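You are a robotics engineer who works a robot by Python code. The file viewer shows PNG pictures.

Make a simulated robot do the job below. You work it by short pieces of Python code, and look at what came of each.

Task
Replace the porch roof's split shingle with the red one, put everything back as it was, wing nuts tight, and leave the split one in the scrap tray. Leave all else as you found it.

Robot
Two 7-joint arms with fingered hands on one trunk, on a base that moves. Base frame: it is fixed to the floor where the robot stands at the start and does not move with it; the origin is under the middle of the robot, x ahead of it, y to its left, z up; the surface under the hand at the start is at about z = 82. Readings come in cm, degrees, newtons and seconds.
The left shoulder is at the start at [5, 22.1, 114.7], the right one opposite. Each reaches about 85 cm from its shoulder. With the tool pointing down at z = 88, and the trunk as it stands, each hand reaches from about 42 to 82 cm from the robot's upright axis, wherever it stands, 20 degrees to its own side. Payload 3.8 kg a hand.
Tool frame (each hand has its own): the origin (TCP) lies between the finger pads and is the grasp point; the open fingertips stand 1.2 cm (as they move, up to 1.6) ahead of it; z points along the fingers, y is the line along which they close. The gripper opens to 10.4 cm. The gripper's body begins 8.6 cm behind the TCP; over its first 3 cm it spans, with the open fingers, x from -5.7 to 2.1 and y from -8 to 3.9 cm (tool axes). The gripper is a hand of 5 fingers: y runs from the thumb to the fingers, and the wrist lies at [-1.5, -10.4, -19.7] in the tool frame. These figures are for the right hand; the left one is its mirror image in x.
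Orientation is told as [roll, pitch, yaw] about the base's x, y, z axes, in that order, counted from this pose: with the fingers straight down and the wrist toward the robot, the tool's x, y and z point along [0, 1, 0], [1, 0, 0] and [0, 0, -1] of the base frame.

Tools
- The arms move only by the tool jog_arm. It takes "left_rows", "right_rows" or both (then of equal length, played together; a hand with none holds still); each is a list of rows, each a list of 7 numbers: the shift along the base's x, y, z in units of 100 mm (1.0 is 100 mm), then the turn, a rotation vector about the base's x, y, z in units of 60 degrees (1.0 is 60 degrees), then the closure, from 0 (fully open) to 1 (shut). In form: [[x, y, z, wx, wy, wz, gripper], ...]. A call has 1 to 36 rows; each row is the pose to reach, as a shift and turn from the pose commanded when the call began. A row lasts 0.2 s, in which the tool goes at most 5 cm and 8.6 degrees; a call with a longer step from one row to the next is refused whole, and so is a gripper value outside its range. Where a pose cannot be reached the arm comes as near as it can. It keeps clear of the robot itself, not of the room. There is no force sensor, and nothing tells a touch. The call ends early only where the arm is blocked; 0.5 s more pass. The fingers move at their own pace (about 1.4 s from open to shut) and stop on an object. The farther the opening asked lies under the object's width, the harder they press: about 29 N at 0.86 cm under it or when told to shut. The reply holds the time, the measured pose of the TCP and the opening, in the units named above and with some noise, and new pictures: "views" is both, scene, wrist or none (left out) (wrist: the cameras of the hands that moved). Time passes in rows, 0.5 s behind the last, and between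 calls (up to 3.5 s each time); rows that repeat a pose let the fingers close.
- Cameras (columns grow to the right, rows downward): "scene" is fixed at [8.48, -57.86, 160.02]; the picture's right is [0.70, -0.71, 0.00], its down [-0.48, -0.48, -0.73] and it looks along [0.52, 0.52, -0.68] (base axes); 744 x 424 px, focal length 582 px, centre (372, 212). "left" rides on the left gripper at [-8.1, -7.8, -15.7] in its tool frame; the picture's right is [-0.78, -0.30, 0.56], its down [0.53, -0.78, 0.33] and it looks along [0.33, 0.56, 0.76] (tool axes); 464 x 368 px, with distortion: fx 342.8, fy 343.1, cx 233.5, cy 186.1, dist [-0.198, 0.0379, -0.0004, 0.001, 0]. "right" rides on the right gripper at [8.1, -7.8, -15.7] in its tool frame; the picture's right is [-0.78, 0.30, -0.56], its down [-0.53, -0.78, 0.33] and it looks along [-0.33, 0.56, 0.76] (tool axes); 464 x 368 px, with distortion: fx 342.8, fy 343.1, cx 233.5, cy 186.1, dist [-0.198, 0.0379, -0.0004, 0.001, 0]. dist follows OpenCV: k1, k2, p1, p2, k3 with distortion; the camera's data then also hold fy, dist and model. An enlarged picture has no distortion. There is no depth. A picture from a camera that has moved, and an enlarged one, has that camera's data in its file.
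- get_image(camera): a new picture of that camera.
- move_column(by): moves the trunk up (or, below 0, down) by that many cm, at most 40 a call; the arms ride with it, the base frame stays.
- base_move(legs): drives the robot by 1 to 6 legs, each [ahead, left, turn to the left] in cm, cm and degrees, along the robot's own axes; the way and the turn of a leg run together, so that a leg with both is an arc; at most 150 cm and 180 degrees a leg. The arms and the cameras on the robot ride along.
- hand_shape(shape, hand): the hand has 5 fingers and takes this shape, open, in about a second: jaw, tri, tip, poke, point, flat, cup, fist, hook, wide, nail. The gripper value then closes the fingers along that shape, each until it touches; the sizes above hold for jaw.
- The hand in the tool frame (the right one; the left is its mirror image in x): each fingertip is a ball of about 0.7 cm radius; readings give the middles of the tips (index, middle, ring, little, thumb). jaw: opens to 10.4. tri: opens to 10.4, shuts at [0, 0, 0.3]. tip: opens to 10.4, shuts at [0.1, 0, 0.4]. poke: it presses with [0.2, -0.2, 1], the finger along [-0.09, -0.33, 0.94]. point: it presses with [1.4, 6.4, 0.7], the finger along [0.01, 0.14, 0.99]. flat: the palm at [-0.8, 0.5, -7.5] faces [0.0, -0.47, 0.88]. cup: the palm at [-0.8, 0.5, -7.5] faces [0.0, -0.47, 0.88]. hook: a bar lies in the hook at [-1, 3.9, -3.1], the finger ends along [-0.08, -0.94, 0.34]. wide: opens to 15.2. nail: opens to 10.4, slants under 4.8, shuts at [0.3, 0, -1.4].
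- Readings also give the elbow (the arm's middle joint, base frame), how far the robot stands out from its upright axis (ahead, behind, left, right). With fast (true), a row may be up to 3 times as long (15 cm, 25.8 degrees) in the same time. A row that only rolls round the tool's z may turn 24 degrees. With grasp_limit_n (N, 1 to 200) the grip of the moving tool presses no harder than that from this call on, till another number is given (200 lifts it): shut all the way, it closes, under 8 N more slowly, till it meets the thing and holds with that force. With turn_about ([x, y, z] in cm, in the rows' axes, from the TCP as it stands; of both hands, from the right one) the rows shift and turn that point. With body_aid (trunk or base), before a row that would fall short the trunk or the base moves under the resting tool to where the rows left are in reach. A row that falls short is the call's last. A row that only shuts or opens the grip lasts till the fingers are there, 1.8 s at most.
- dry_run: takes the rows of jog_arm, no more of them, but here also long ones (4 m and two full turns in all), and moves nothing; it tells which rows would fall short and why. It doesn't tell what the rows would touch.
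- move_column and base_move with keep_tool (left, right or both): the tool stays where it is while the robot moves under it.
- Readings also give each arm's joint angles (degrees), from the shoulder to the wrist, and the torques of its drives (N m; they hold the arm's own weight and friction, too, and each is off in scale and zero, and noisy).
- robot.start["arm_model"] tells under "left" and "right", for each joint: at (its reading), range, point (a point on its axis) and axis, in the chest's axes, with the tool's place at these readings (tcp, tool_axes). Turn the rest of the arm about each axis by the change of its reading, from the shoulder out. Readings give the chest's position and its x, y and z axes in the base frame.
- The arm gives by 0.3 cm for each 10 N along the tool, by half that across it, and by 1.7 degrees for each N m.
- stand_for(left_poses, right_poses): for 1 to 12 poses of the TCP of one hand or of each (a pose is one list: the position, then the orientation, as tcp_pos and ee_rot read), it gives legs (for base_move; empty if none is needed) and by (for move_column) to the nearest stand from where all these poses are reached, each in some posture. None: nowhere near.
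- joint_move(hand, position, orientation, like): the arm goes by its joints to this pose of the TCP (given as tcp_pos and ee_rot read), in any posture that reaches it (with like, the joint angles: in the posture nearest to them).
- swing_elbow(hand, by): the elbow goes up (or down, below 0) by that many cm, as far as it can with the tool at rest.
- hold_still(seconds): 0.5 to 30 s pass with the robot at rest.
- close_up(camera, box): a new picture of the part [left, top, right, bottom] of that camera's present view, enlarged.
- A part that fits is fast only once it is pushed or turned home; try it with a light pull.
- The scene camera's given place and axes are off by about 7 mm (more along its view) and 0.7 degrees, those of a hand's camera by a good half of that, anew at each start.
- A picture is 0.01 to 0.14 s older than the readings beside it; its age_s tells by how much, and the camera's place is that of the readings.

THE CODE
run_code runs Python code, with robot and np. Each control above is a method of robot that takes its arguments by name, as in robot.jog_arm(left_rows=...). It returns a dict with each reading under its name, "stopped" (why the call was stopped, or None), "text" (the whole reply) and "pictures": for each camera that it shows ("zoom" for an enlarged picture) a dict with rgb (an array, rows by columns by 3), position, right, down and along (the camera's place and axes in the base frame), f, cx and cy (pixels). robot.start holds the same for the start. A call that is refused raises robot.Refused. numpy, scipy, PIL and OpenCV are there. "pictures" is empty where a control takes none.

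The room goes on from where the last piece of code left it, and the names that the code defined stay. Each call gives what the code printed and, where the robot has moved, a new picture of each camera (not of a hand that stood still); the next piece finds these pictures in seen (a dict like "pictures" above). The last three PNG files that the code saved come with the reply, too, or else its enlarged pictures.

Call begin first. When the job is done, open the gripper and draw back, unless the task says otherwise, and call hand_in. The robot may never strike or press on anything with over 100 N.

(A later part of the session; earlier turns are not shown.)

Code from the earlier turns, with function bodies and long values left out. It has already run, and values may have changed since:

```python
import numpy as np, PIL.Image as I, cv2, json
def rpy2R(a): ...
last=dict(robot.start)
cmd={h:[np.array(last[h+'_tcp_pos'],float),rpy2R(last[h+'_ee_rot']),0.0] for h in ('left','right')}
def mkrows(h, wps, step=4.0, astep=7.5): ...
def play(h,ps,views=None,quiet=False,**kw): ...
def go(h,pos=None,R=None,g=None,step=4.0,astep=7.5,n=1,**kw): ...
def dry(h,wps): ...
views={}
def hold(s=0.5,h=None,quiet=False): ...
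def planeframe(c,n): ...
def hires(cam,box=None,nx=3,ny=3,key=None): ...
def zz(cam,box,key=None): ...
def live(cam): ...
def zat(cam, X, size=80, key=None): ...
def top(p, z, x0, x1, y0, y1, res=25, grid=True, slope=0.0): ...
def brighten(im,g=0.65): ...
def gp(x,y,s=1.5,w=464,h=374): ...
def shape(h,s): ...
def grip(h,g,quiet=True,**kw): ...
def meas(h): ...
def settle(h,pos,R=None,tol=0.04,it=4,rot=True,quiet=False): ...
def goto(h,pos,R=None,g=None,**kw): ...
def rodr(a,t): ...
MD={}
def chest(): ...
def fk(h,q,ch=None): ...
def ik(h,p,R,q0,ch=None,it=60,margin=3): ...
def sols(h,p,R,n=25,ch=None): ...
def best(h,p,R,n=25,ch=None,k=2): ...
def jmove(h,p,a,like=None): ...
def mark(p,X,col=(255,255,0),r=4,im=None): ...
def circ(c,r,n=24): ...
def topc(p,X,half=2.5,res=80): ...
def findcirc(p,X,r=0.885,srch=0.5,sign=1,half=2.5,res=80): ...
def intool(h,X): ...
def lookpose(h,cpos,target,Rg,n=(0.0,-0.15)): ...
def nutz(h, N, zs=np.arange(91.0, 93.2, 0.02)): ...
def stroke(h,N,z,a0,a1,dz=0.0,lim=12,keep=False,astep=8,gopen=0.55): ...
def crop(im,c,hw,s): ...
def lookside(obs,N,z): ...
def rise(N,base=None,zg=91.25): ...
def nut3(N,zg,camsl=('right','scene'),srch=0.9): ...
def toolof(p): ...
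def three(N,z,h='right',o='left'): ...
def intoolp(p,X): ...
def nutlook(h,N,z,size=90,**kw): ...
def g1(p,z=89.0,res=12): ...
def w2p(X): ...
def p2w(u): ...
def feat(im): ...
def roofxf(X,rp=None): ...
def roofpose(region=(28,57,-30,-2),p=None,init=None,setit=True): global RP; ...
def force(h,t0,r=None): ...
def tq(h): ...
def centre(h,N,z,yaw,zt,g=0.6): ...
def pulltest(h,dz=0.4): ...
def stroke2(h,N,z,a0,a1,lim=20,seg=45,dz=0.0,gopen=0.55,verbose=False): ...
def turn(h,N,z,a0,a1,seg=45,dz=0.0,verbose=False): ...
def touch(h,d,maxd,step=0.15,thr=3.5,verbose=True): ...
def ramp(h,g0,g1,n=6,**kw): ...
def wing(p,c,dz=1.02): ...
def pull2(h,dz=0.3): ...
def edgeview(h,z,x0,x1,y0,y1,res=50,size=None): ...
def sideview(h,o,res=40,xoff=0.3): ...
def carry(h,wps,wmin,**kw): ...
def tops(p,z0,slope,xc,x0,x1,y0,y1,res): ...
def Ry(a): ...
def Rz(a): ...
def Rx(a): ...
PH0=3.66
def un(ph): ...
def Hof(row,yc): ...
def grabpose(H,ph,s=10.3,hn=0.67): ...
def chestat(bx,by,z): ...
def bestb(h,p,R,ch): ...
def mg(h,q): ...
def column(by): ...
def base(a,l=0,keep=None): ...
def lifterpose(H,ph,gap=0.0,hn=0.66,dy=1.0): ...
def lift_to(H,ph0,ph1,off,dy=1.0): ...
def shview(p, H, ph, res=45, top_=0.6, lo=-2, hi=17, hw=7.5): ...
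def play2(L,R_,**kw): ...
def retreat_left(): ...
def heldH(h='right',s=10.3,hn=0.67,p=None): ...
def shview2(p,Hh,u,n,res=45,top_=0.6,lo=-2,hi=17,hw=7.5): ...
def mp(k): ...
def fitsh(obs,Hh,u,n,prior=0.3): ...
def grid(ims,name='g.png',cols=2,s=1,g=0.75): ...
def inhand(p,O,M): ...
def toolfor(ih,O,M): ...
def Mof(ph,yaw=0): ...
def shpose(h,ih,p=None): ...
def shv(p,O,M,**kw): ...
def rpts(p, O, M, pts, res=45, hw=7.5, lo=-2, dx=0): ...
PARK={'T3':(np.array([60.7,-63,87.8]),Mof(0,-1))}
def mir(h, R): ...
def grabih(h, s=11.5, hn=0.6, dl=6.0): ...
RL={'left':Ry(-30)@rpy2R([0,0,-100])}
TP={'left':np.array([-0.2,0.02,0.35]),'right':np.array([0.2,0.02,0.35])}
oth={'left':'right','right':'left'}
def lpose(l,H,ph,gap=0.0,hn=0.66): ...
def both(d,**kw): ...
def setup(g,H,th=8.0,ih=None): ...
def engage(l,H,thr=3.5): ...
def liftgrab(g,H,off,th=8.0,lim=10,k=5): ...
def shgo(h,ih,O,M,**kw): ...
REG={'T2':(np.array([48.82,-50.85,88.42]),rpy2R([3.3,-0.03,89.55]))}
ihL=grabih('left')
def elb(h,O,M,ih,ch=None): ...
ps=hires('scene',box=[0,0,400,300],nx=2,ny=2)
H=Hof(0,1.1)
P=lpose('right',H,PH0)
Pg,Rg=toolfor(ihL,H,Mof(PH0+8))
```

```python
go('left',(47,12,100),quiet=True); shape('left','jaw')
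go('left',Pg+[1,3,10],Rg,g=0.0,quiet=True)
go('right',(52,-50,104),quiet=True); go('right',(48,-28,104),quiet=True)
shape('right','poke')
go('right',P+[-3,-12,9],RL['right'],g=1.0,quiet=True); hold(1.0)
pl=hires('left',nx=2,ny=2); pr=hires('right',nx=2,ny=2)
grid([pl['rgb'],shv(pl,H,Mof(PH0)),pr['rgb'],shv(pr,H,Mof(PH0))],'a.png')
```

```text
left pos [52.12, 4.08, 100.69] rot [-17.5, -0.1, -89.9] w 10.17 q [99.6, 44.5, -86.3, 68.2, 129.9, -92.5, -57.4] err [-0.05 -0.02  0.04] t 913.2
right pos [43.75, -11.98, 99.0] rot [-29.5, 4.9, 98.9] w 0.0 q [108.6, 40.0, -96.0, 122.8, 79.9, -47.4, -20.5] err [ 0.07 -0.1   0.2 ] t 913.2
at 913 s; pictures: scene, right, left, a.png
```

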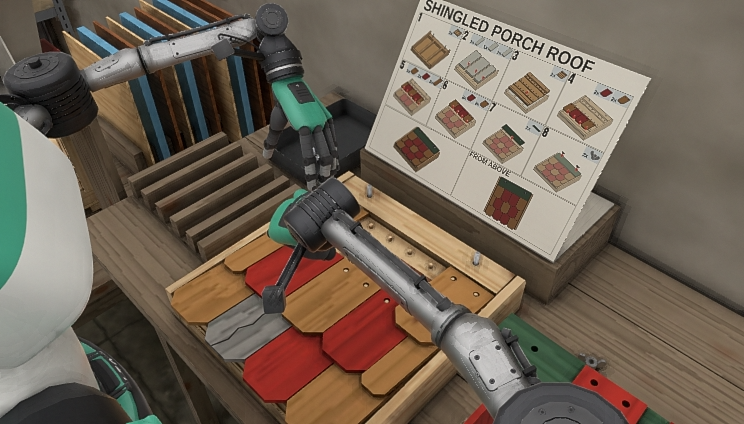

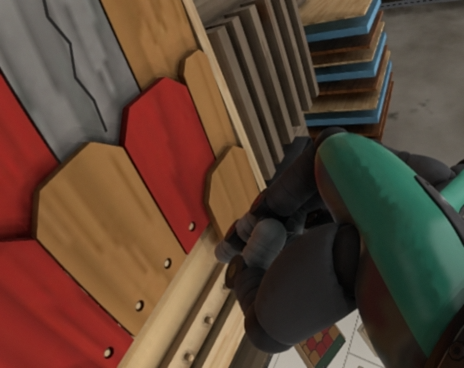

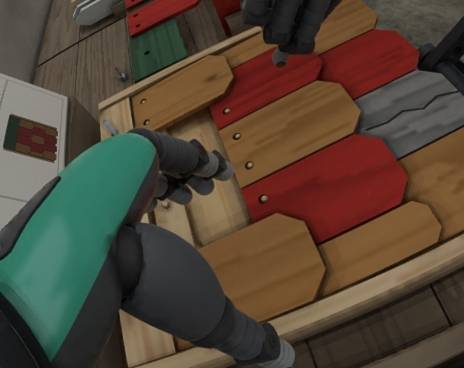

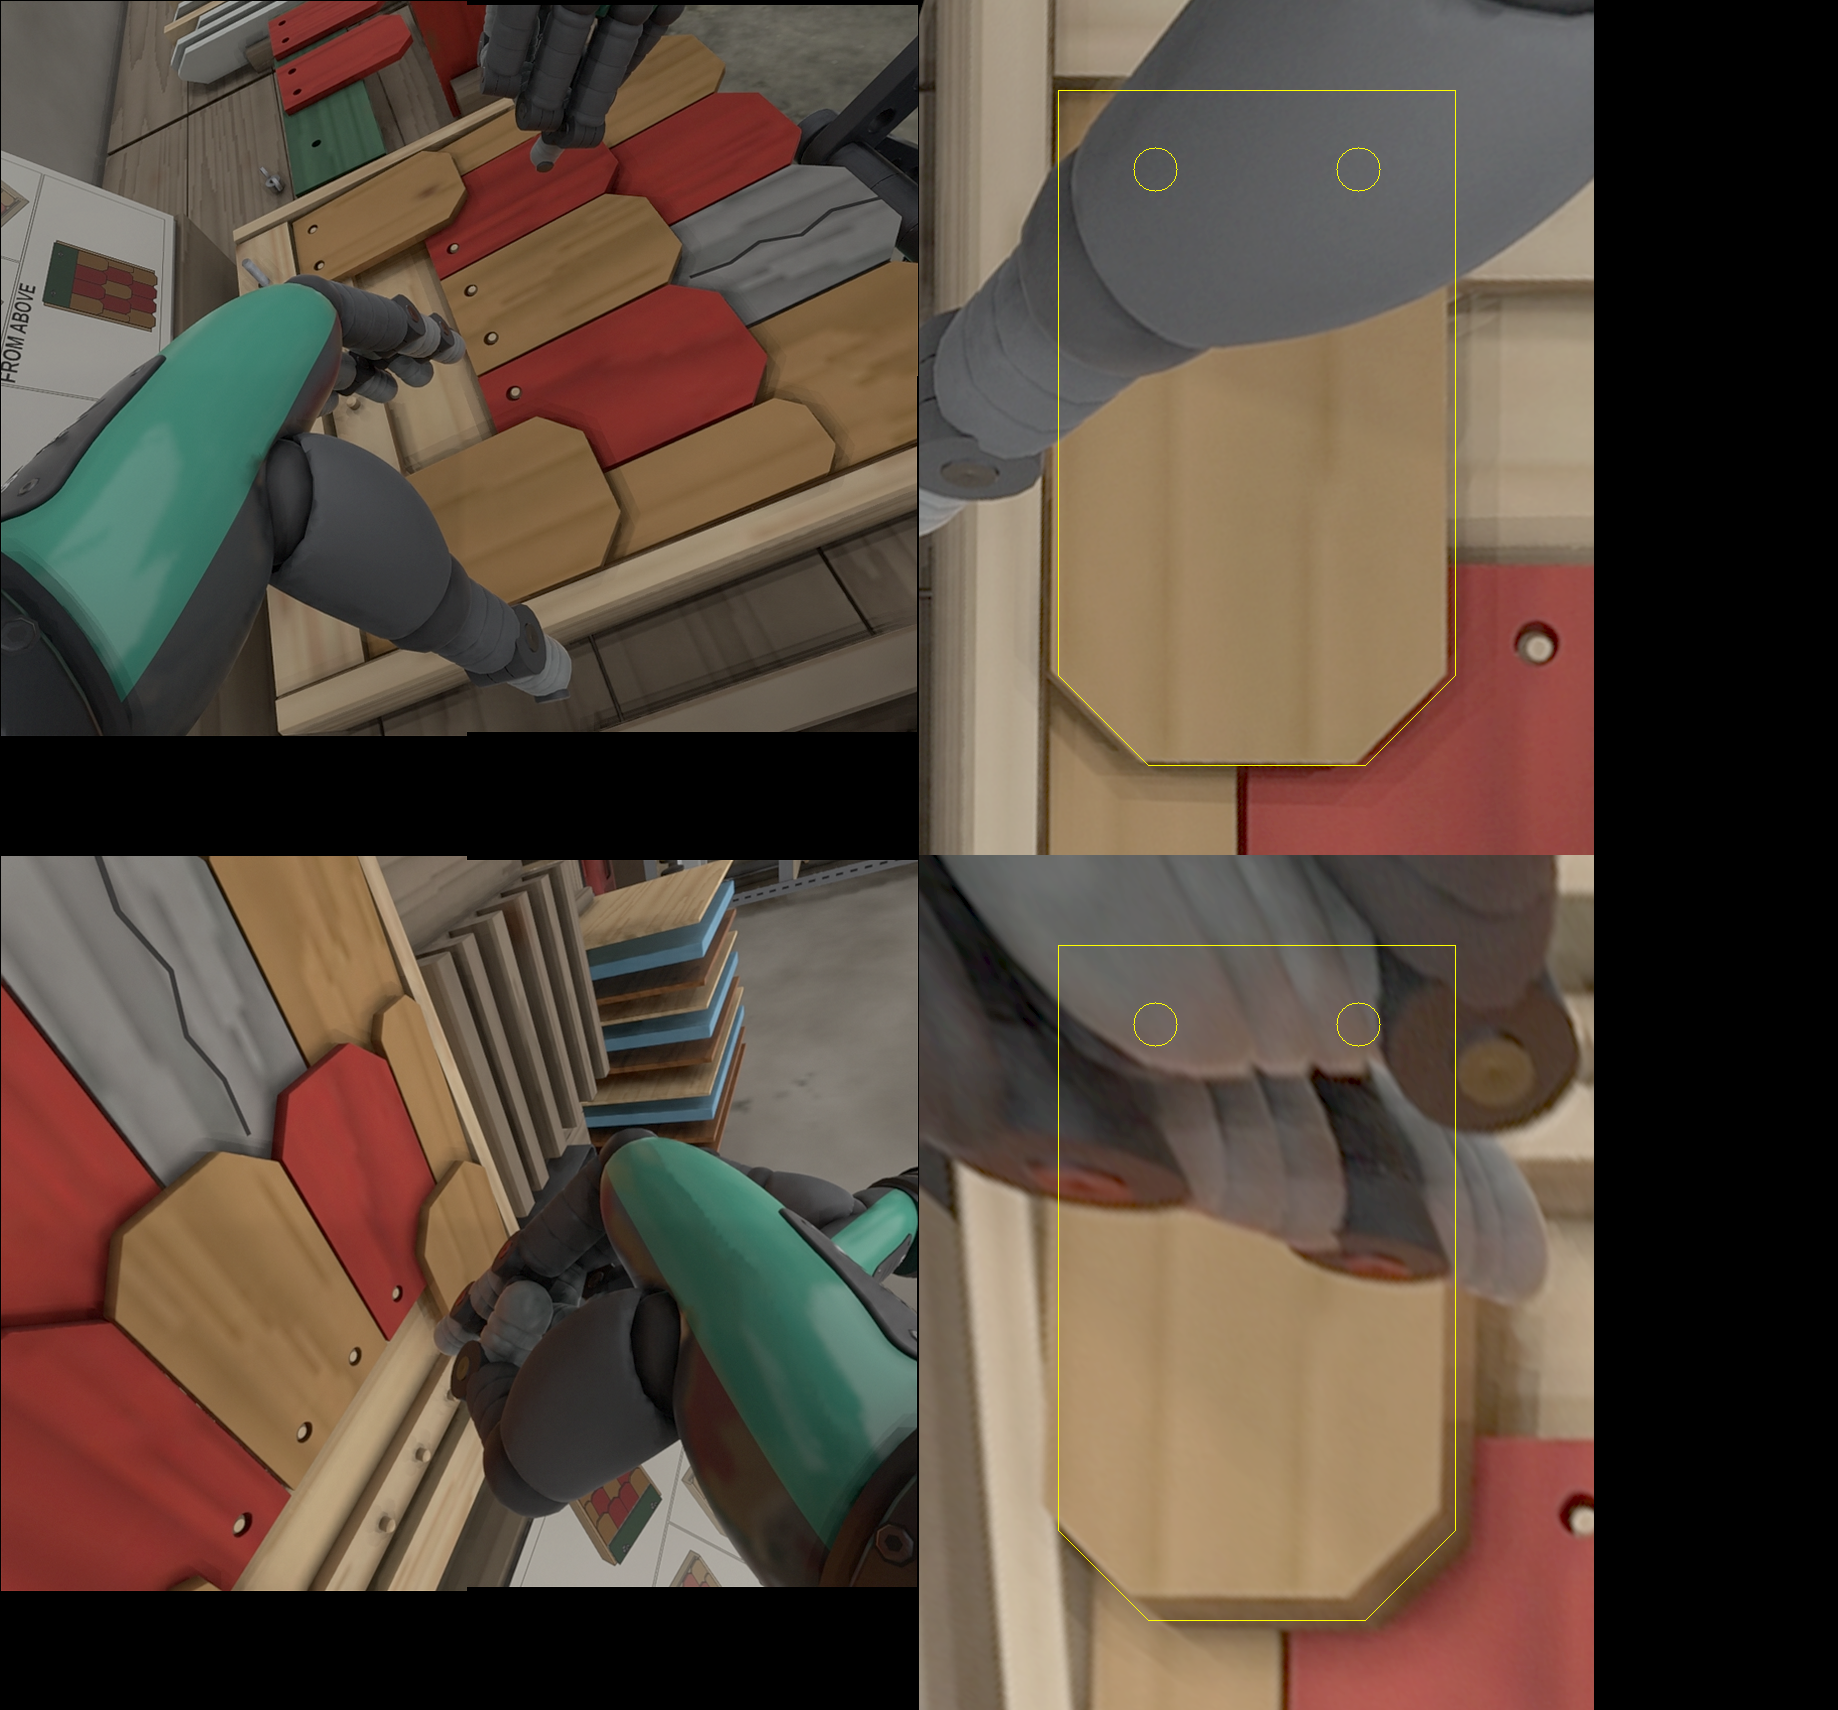

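```python
ps=hires('scene',box=[100,80,400,280],nx=2,ny=2,key='s_rack'); imr=top(ps,86.8,32,66,6,44,res=24)
def retreat(l):
    p=cmd[l][0]; s=1 if l=='left' else -1
    play(l,mkrows(l,[(p+[-1.0,0,0.1],None,None,2),(p+[-3,2*s,4],None,None,3)]),quiet=True)
H=Hof(0,1.25); ihL=grabih('left',s=11.3); ihR=grabih('right',s=11.3)
im=setup('left',H,ih=ihL)
grid([im,imr],'a.png')
```

```text
grabber F [-0.11 -0.31 -0.32] err [ 0.08  0.02 -0.05] [28.33, 24.38, 112.25] [34.38, -42.19, 116.77]
by camera [-0.05  0.04 -0.18]
at 918 s; pictures: scene, right, left, a.png
```

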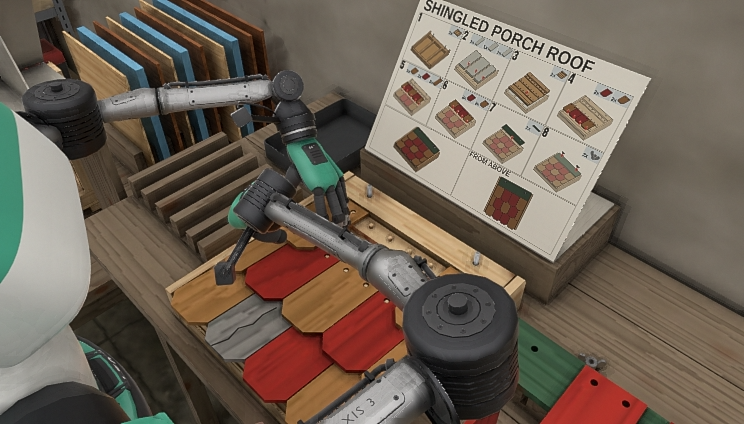

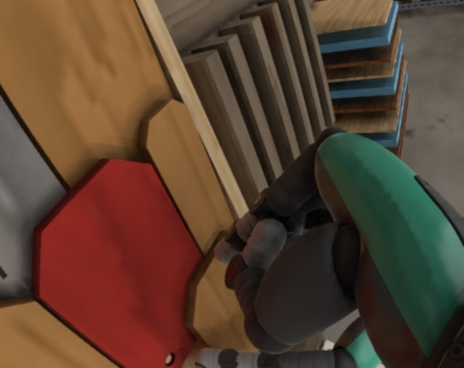

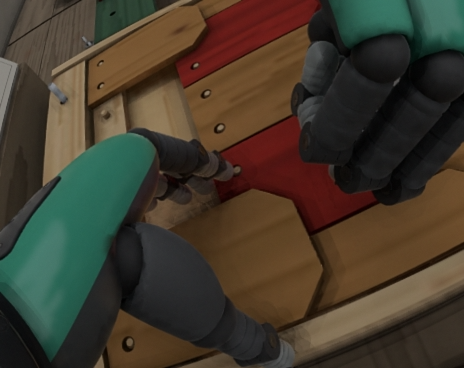

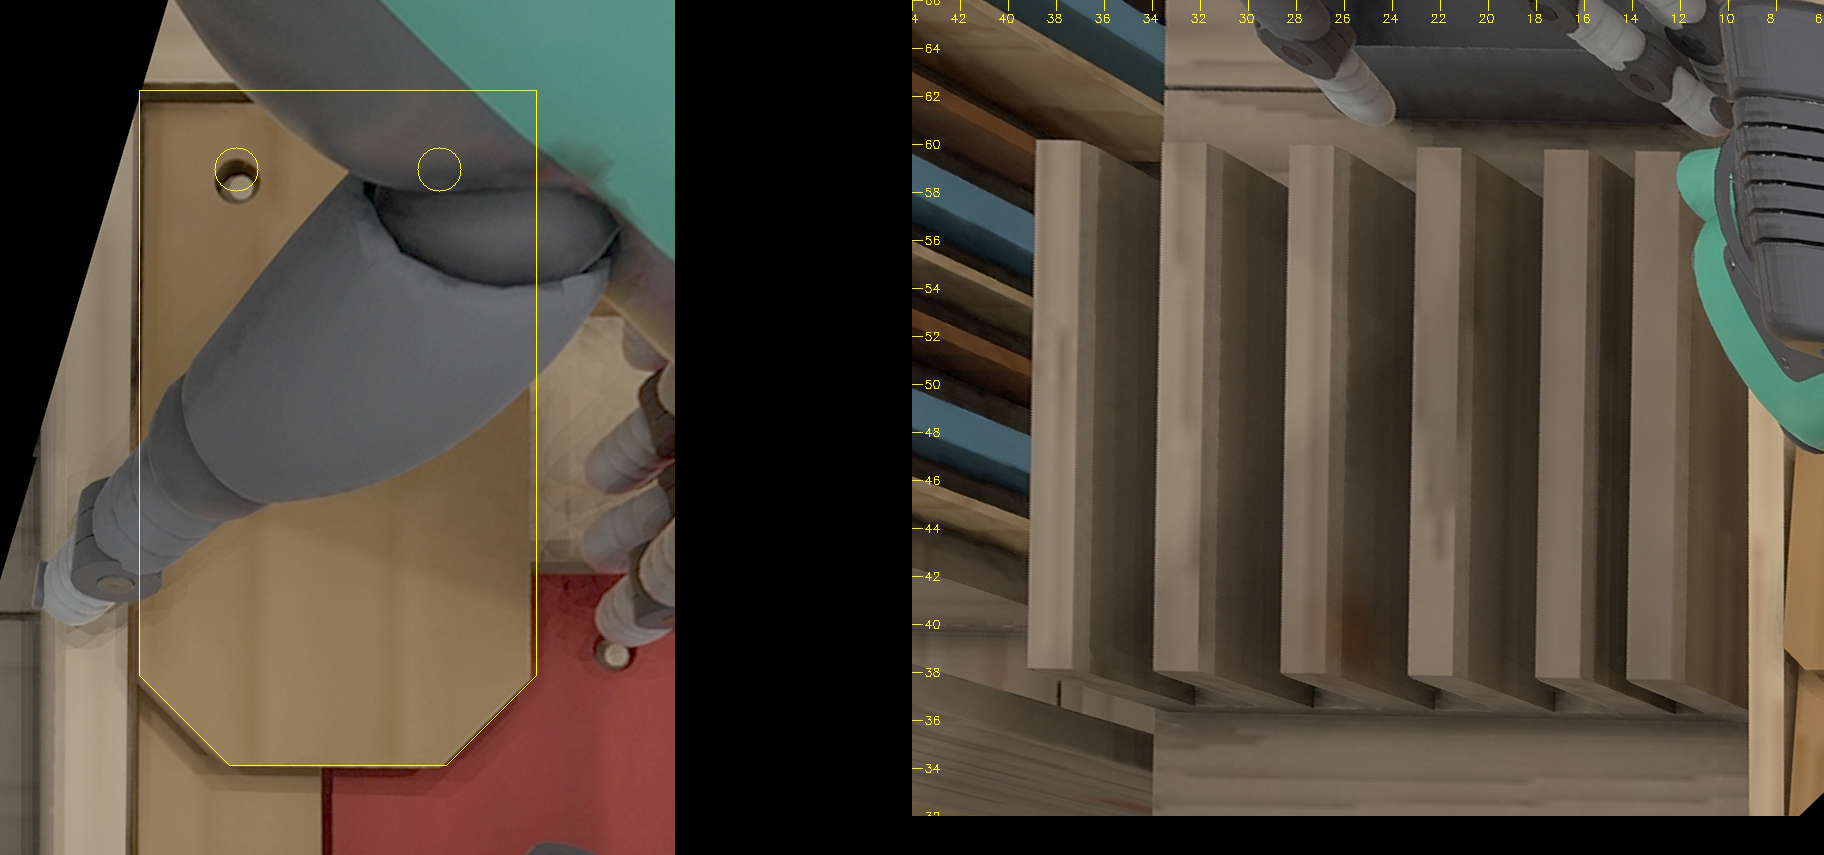

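```python
off=engage('right',H)
p,im=liftgrab('left',H,off+[0.05,0,0])
grid([p['rgb'],im],'a.png',cols=2)
```

```text
floor True -0.19
tail True [ 0.65  0.   -0.18] [0.3, -0.72, 0.06]
w 8.72 [[-0.6, 4.64, 0.43], [1.08, 4.83, 0.36], [2.8, 4.86, 0.02], [4.28, 4.39, -1.2], [-0.02, -5.25, 0.33]] lifter tip [0.24, 0.06, 0.25]
at 934 s; pictures: scene, right, left, a.png
```

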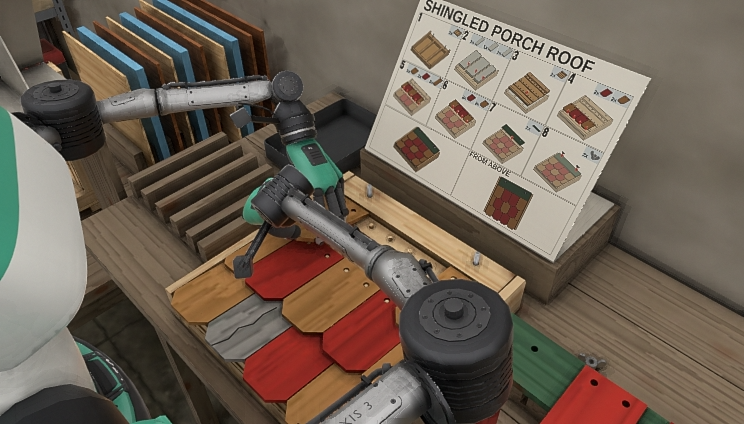

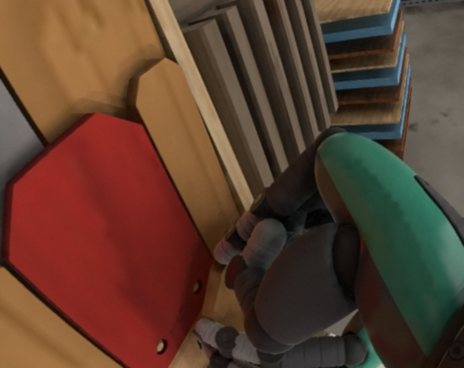

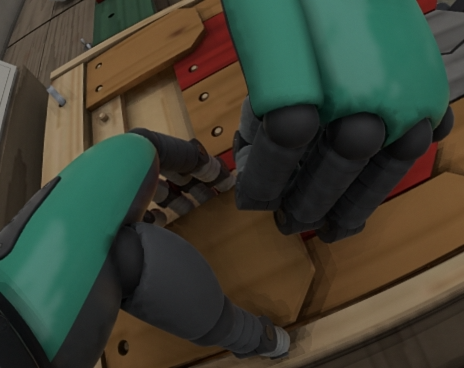

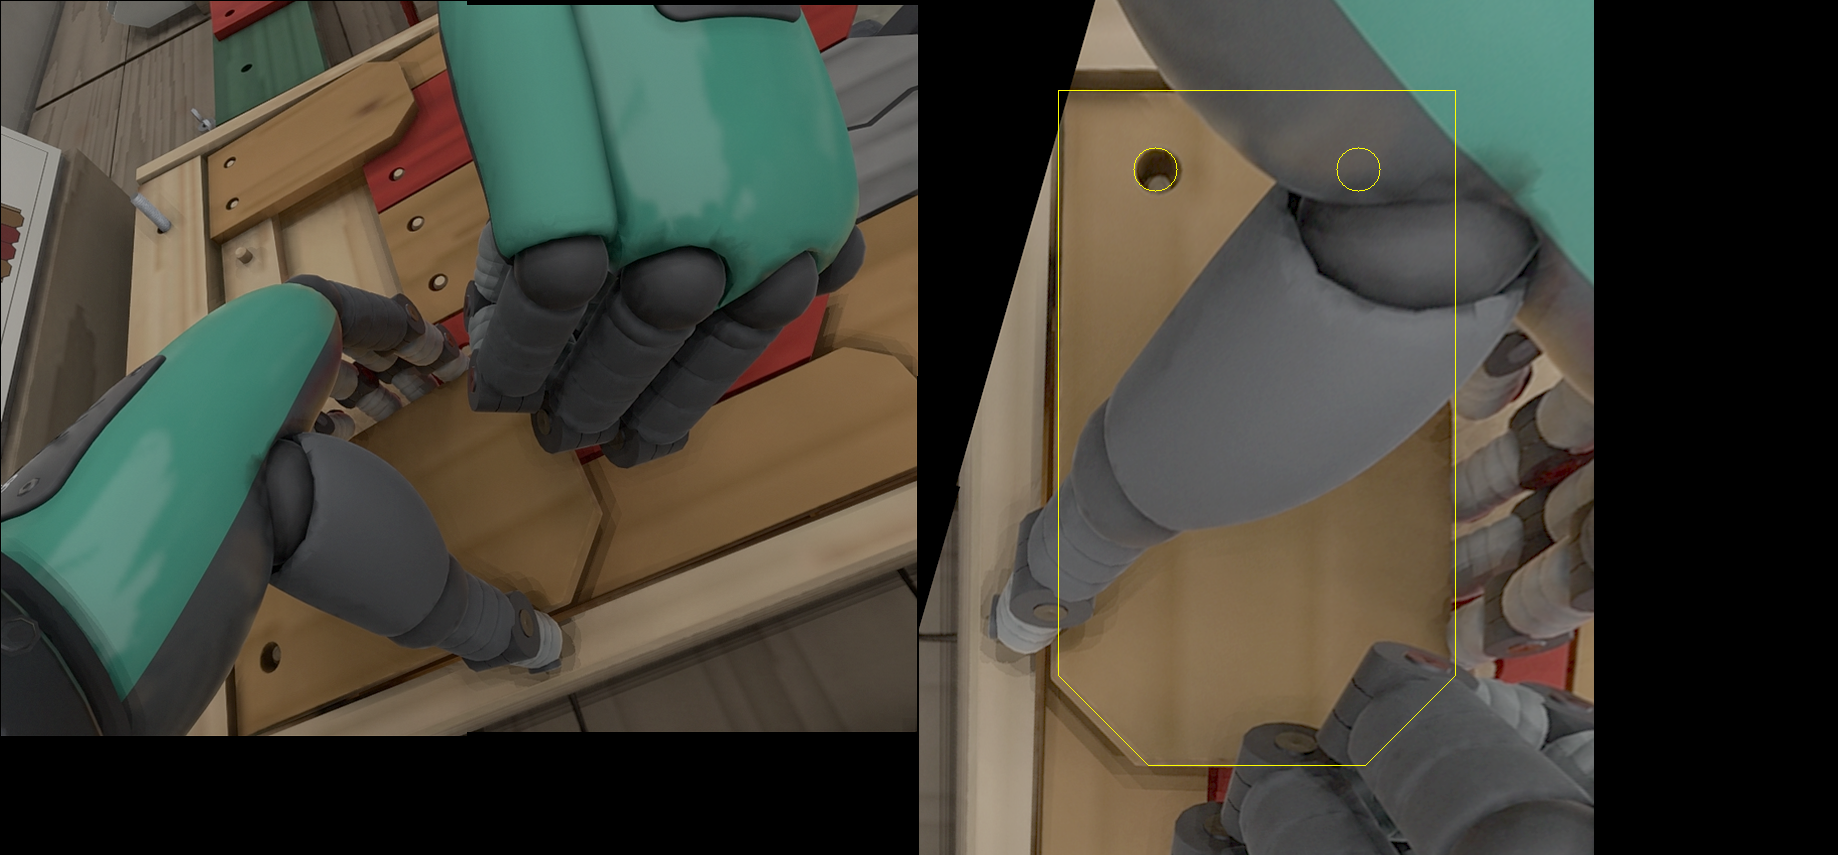

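```python
def liftoff(g,ih,ret=(0,0,0)):
    l=oth[g]; retreat(l)
    P0=cmd[g][0].copy()
    go(g,P0+[-0.05,0,0.8],step=0.3,quiet=True)
    r=go(g,P0+[-0.3,0,3.0],step=0.8,quiet=True)
    if np.any(ret): go(l,cmd[l][0]+np.array(ret,float),quiet=True)
    hold(0.5,quiet=True)
    print(last[g+'_grip_width'],last[g+'_fingertips'])
    return look2(g,ih)
def look2(g,ih,size=150):
    p=hires(g,nx=2,ny=2); O,M=shpose(g,ih,p)
    ps=zat('scene',O+7*M[:,0],size)
    grid([shv(p,O,M),shv(ps,O,M)],'a.png',cols=2)
    return p,ps,O,M
p,ps,O,M=liftoff('left',ihL,(-3,-25,8))
```

```text
8.48 [[-0.57, 4.61, 0.37], [1.09, 4.66, 0.43], [2.84, 4.76, -0.04], [4.32, 4.42, -1.24], [0.03, -5.21, 0.35]]
at 940 s; pictures: scene, right, left, a.png
```

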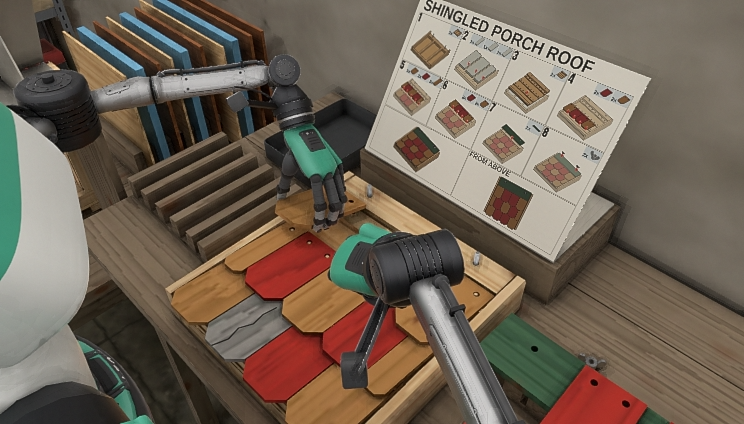

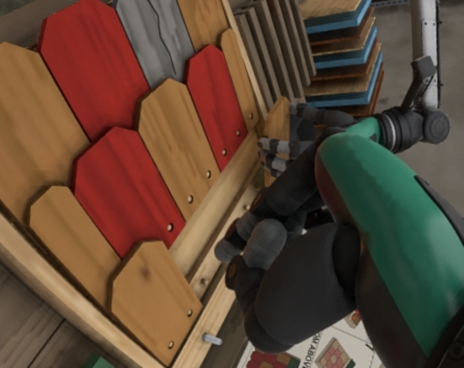

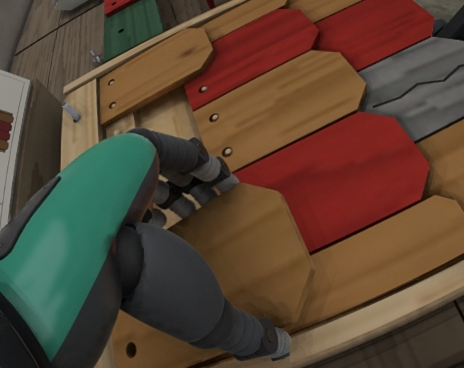

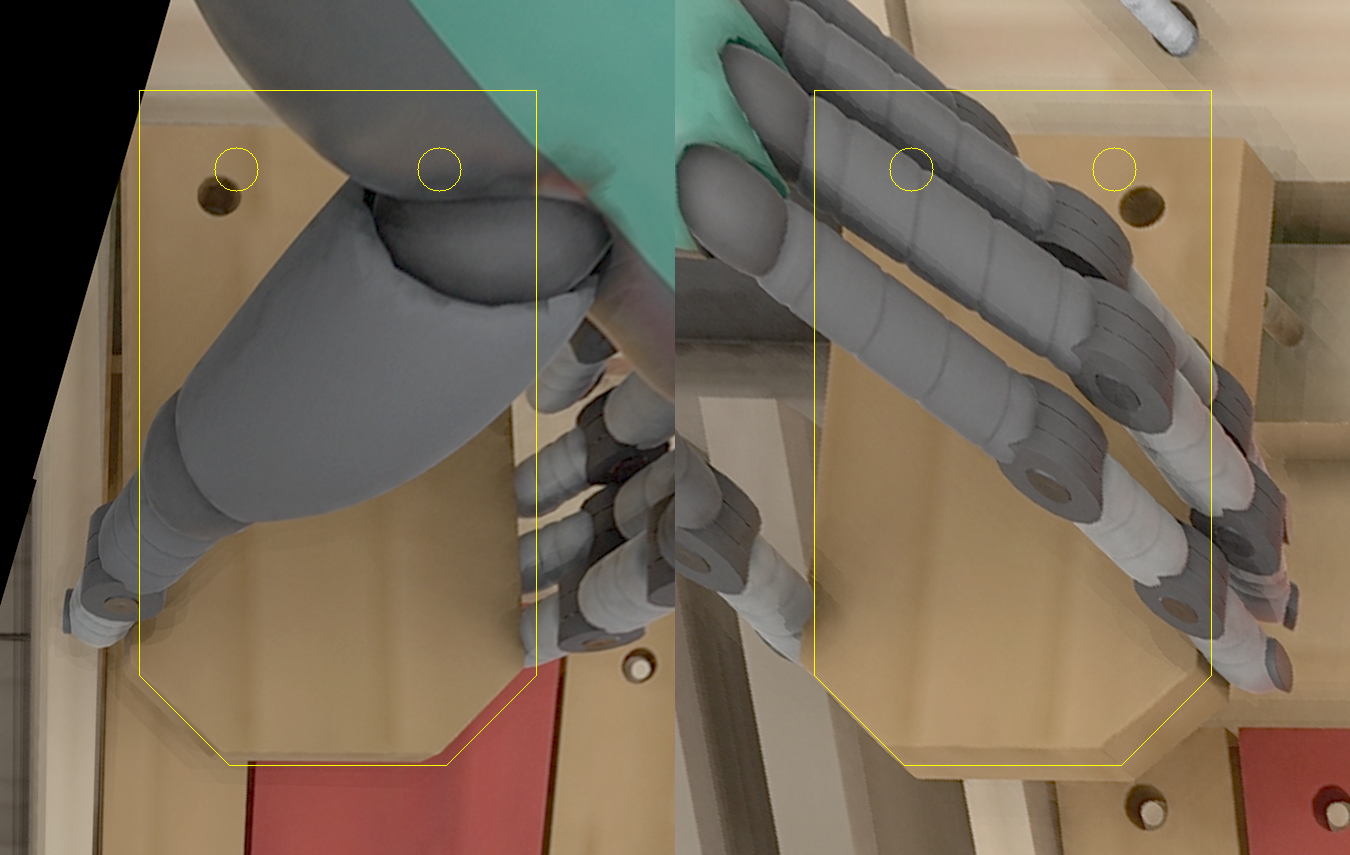

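```python
def fit2(g,p,ps,O,M,a,b):
    obs=[]
    if a: obs.append((p,rpts(p,O,M,a)))
    if b: obs.append((ps,rpts(ps,O,M,b,dx=675)))
    Of,Mf=fitsh(obs,O,M[:,0],M[:,2]); ih=inhand(p,Of,Mf); print('O',Of,'pitch',np.degrees(np.arcsin(Mf[2,0])),'ih',ih[0])
    grid([shv(p,Of,Mf),shv(ps,Of,Mf)],'a.png'); return ih
ihT1=fit2('left',p,ps,O,M,{'ol':(219,196),'tr':(438,753),'sr':(524,666)},{'hr':(1243,139),'or':(1143,206),'tl':(887,745),'tr':(1102,747),'sl':(801,652),'sr':(1198,652)})
```

```text
shift (to tail, right, up) [-0.23 -0.21 -0.2 ] turn (roll, pitch+ = tail down, yaw) [-0.45 -4.75 -0.05] res [0.09 0.07 0.07 0.11 0.05 0.06 0.04 0.14 0.18]
O [62.13  1.32 89.74] pitch 16.172103042476493 ih [11.58 -0.21  0.41]
at 940 s; pictures: a.png
```

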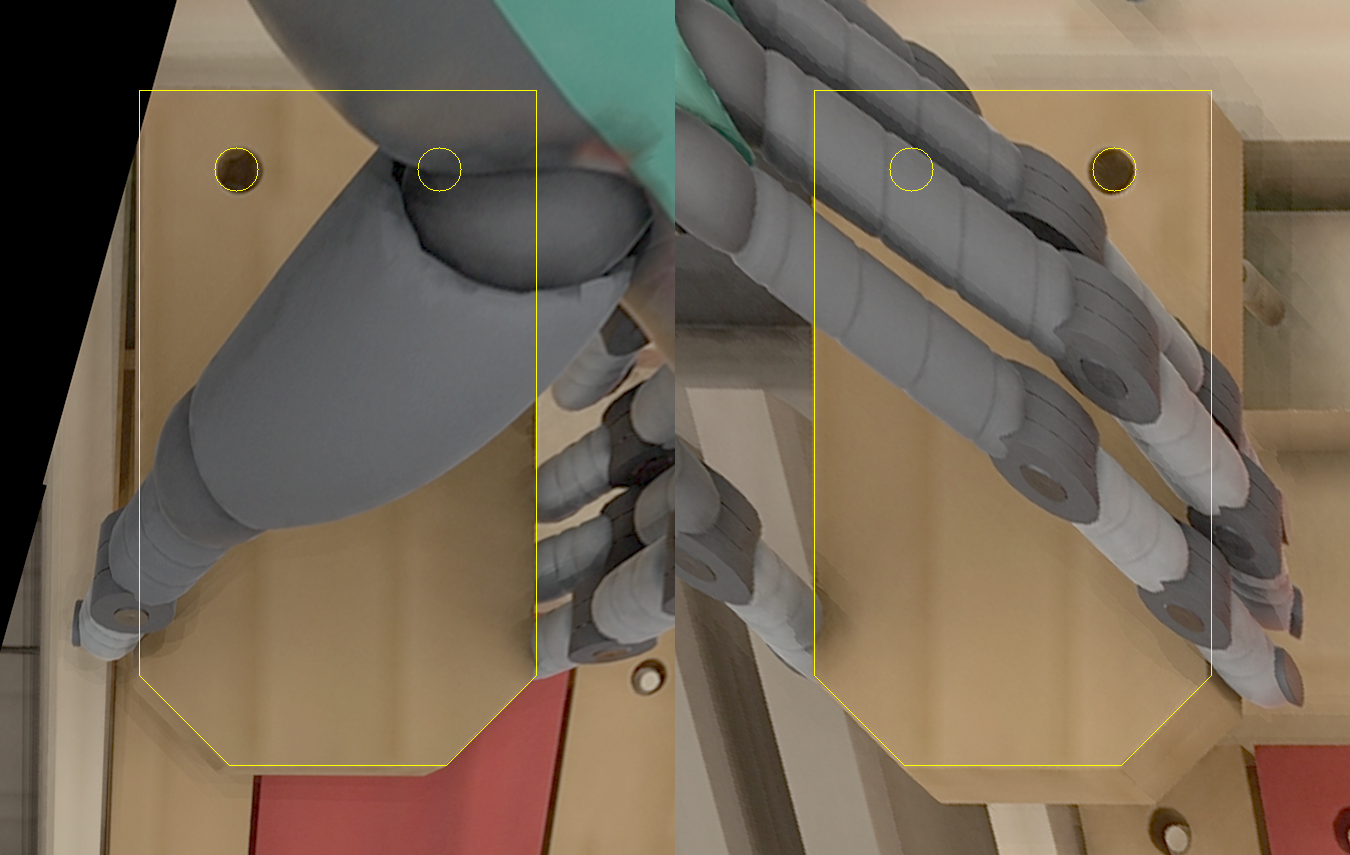

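```python
wps=[toolfor(ihT1,np.array(O_,float),Mof(ph,-1)) for O_,ph in [((62.1,1.3,93),12),((62.5,13,93.5),6),((63,24.7,92),3),((63,24.7,88.3),2)]]
print(dry('left',wps))
ok=carry('left',wps,8.0,step=3); hold(0.5,quiet=True); print(last['left_elbow'])
p,ps,O,M=look2('left',ihT1); print(O,M)
grid([shv(p,O,M),shv(ps,O,M),p['rgb'],top(p,86.8,44,66,14,36,res=35)],'a.png')
```

```text
every row is in reach
left fingertips at the last pose, as now bent (base frame): [[50.8, 20.1, 89.0], [52.5, 20.0, 88.9], [54.2, 19.9, 89.2], [55.8, 20.2, 90.4], [51.6, 29.9, 89.0]]
carried [51.61 24.64 89.39] [-3.5, -0.4, -91.0] 8.55
[22.19, 30.61, 112.79]
[63.16 24.91 88.47] [[-1.   -0.02  0.04]
 [ 0.02 -1.    0.  ]
 [ 0.04  0.    1.  ]]
at 945 s; pictures: scene, left, a.png
```

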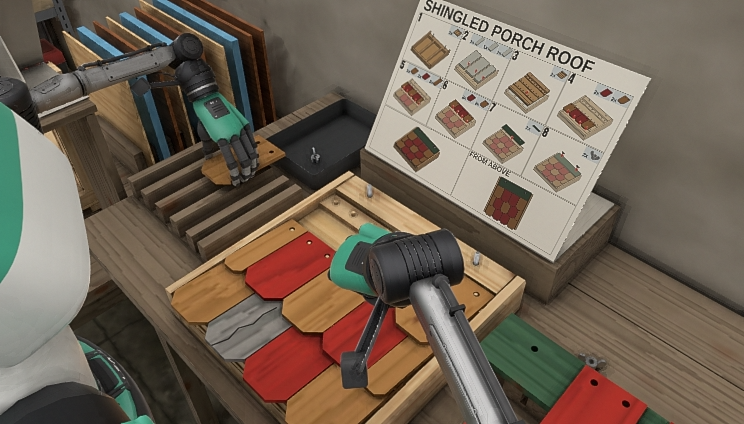

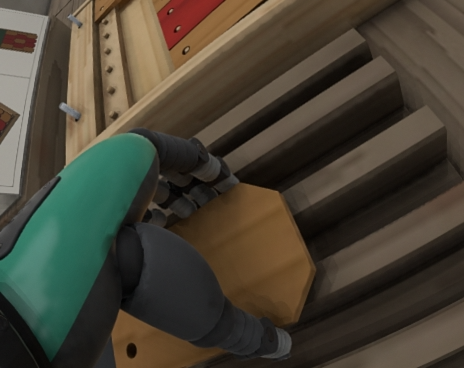

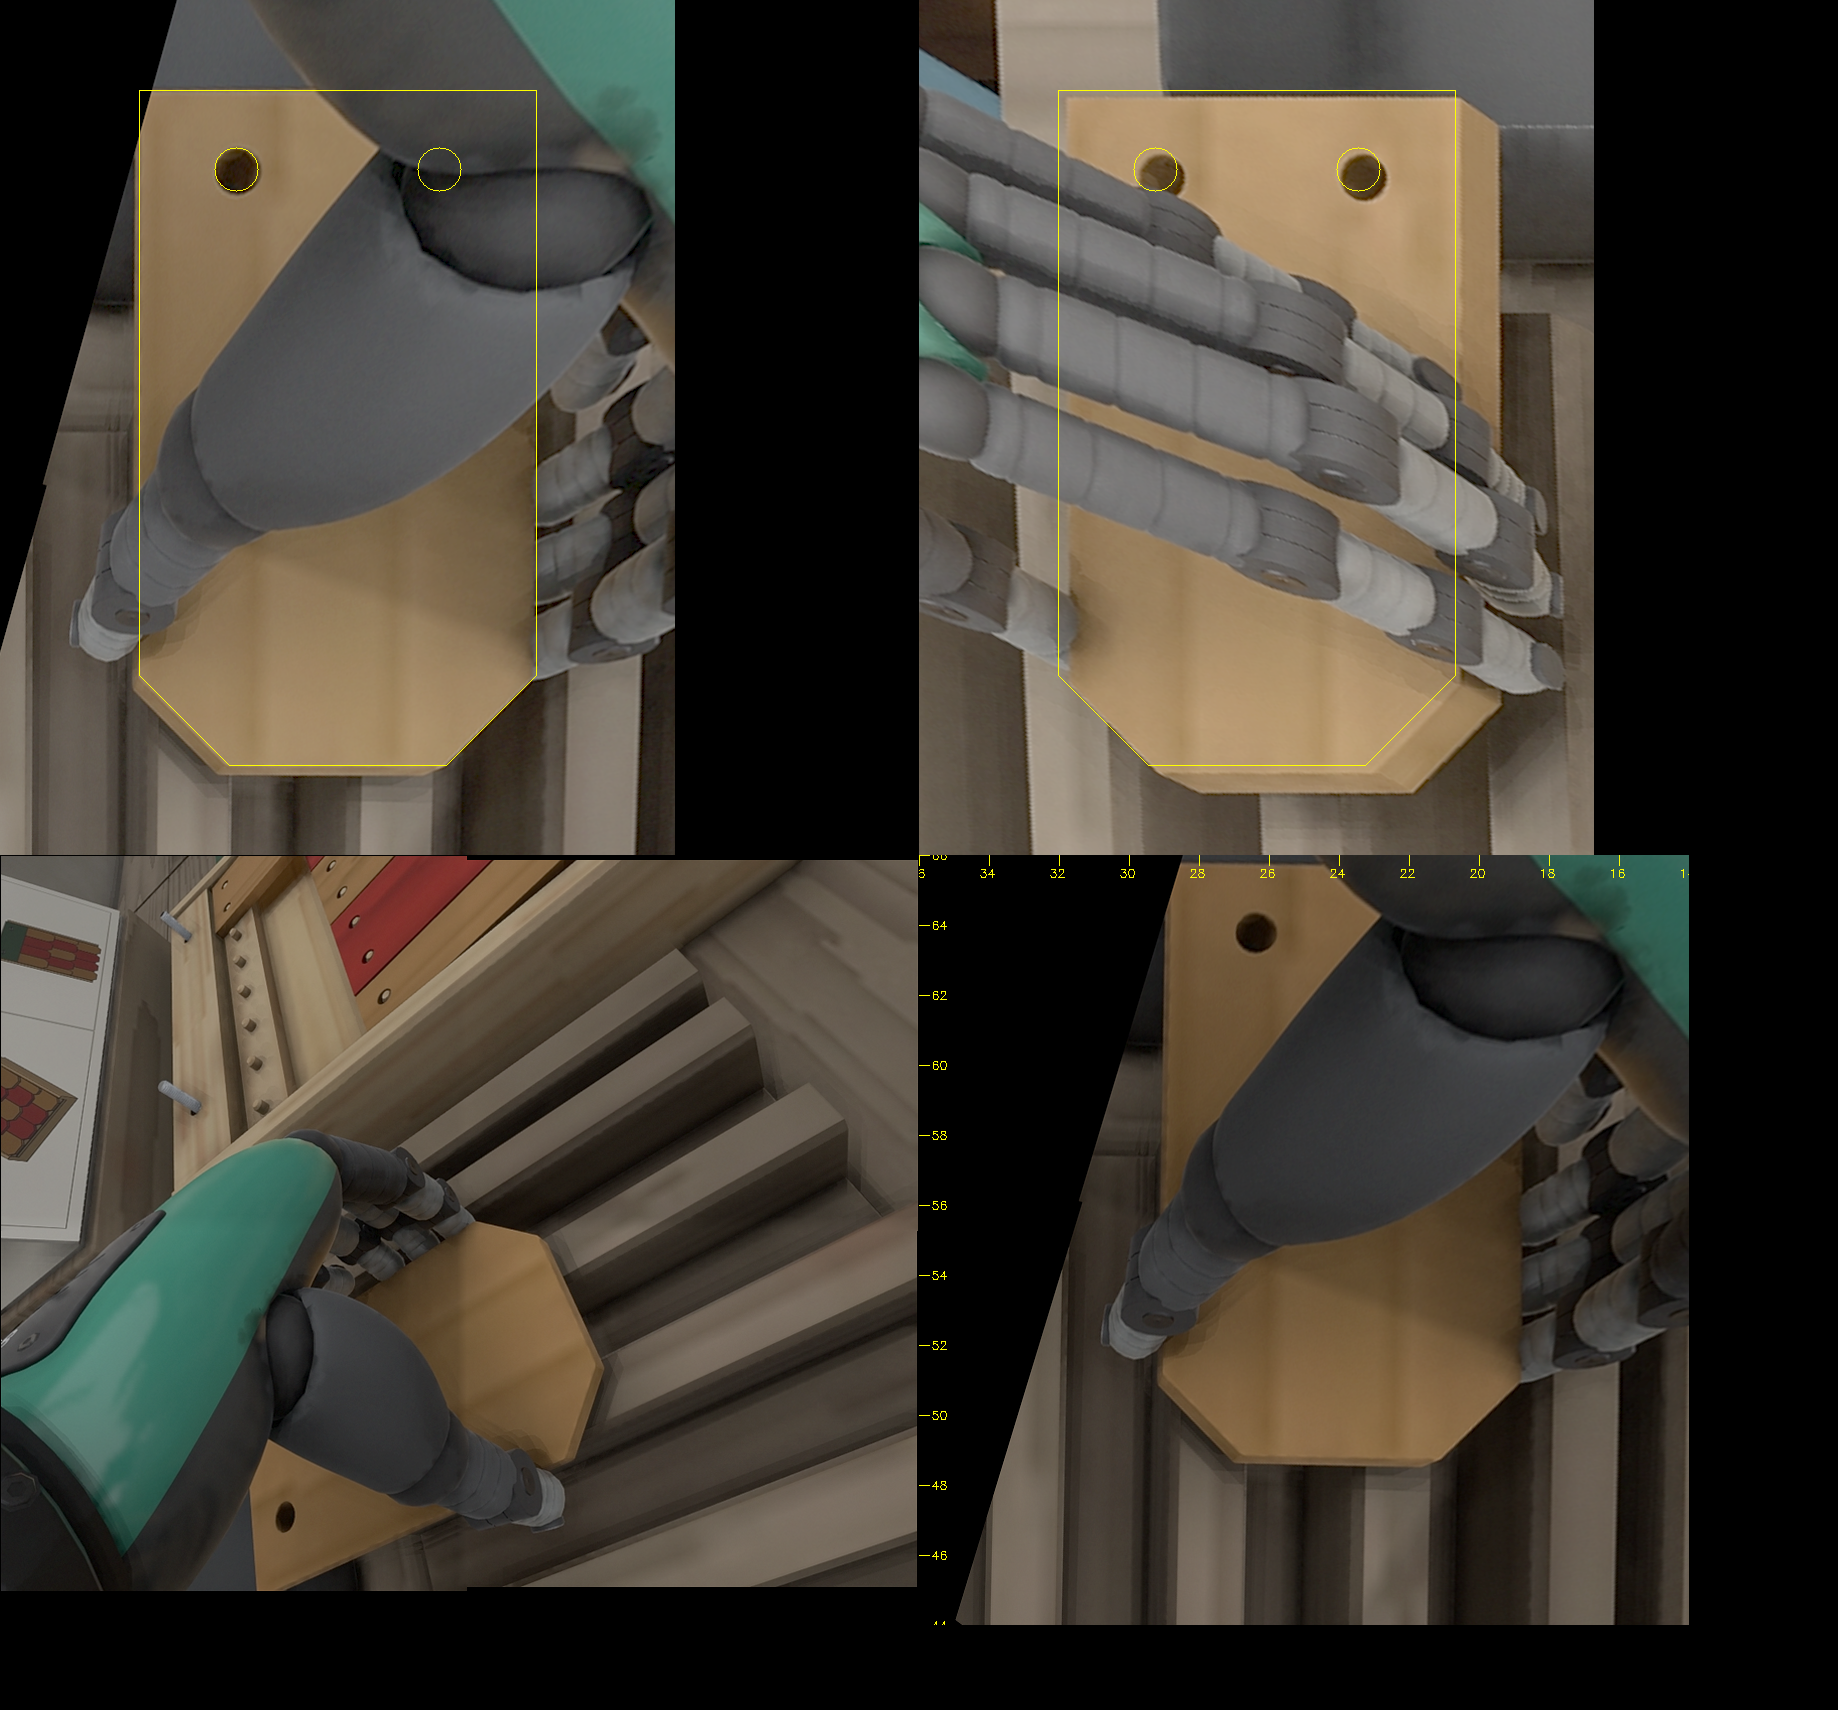

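```python
def setdown(h,ih,O,yaw,name):
    O=np.array(O,float)
    shgo(h,ih,O+[0,0,0.5],Mof(1.0,yaw),step=0.5); t0=tq(h)
    for dz in (0.25,0.05,-0.08):
        shgo(h,ih,O+[0,0,dz],Mof(0.2,yaw),step=0.3); F=force(h,t0); print(dz,F,meas(h)[0]-cmd[h][0])
        if F[2]<-2.5: break
    grip(h,0.0); hold(0.5,quiet=True); M=Mof(0,yaw)
    p=hires(h,nx=2,ny=2); im1=shv(p,O,M); REG[name]=(cmd[h][0].copy(),cmd[h][1].copy()); PARK[name]=(O,M)
    go(h,cmd[h][0]+[0.5,0,6],step=1.5,quiet=True); hold(0.5,quiet=True)
    p=hires(h,nx=2,ny=2); grid([im1,shv(p,O,M)],'a.png')
setdown('left',ihT1,(63,24.8,86.8),-1,'T1')
```

```text
0.25 [-0.56  0.47 -0.22] [0.15 0.09 0.06]
0.05 [ 0.11  0.12 -2.15] [ 0.11 -0.02  0.07]
-0.08 [-0.78 -1.26 -4.68] [ 0.08 -0.07  0.16]
at 951 s; pictures: scene, left, a.png
```

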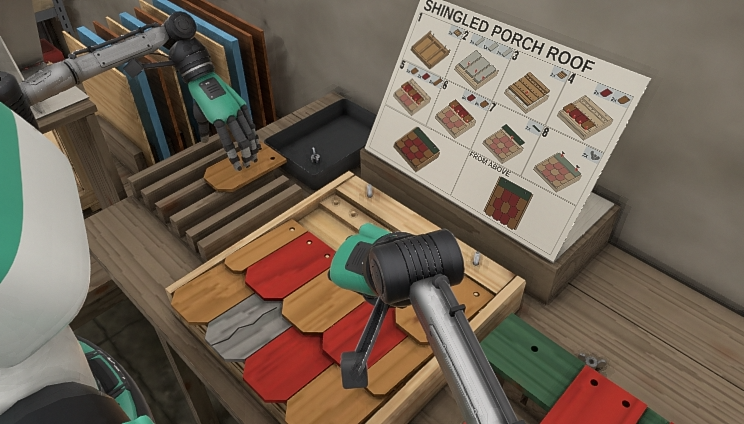

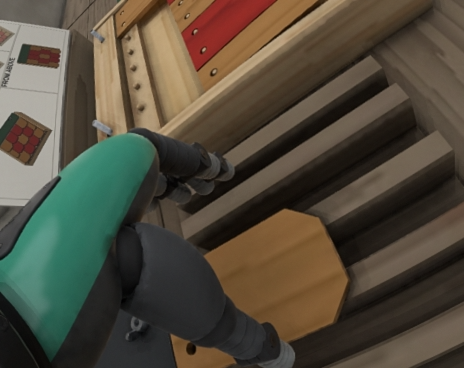

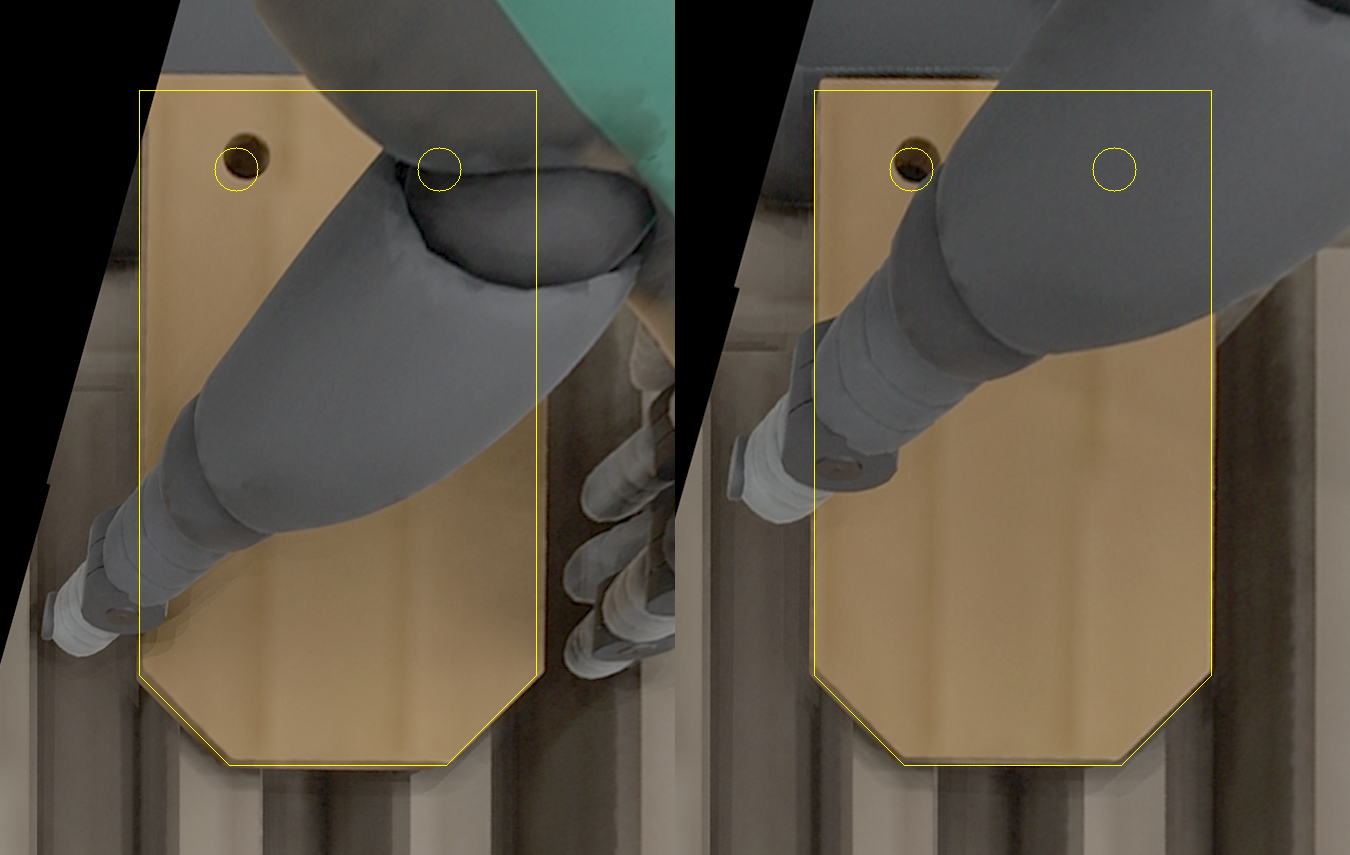

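```python
PARK['T1']=(np.array([63.2,24.75,86.9]),Mof(0,-1.3))
H=Hof(1,-3.4); Pg,Rg=toolfor(ihL,H,Mof(PH0+7))
go('left',(52,15,100),quiet=True); go('left',Pg+[10+1,2,11],Rg,quiet=True)
base(-10)
hold(0.5,quiet=True)
pl=hires('left',nx=2,ny=2); ps=hires('scene',box=[150,160,540,424],nx=2,ny=2,key='s_open')
def pegs(im,p):
    for r in (0,1):
        for k in range(8):
            y=3.4-4.5*k
            im=mark(p,[[62.31-10.5*r-1.75,y,88.25]],im=im,r=5)
    return im
grid([pegs(ps['rgb'].copy(),ps),pegs(pl['rgb'].copy(),pl),shv(pl,H,Mof(PH0)),shv(ps,H,Mof(PH0))],'a.png')
```

```text
base [-9.51, -15.51, 0.0] chest [-8.65, -15.55, 116.01] elbows [19.41, 23.65, 116.43] [7.09, -64.56, 118.27]
at 958 s; pictures: scene, right, left, a.png
```

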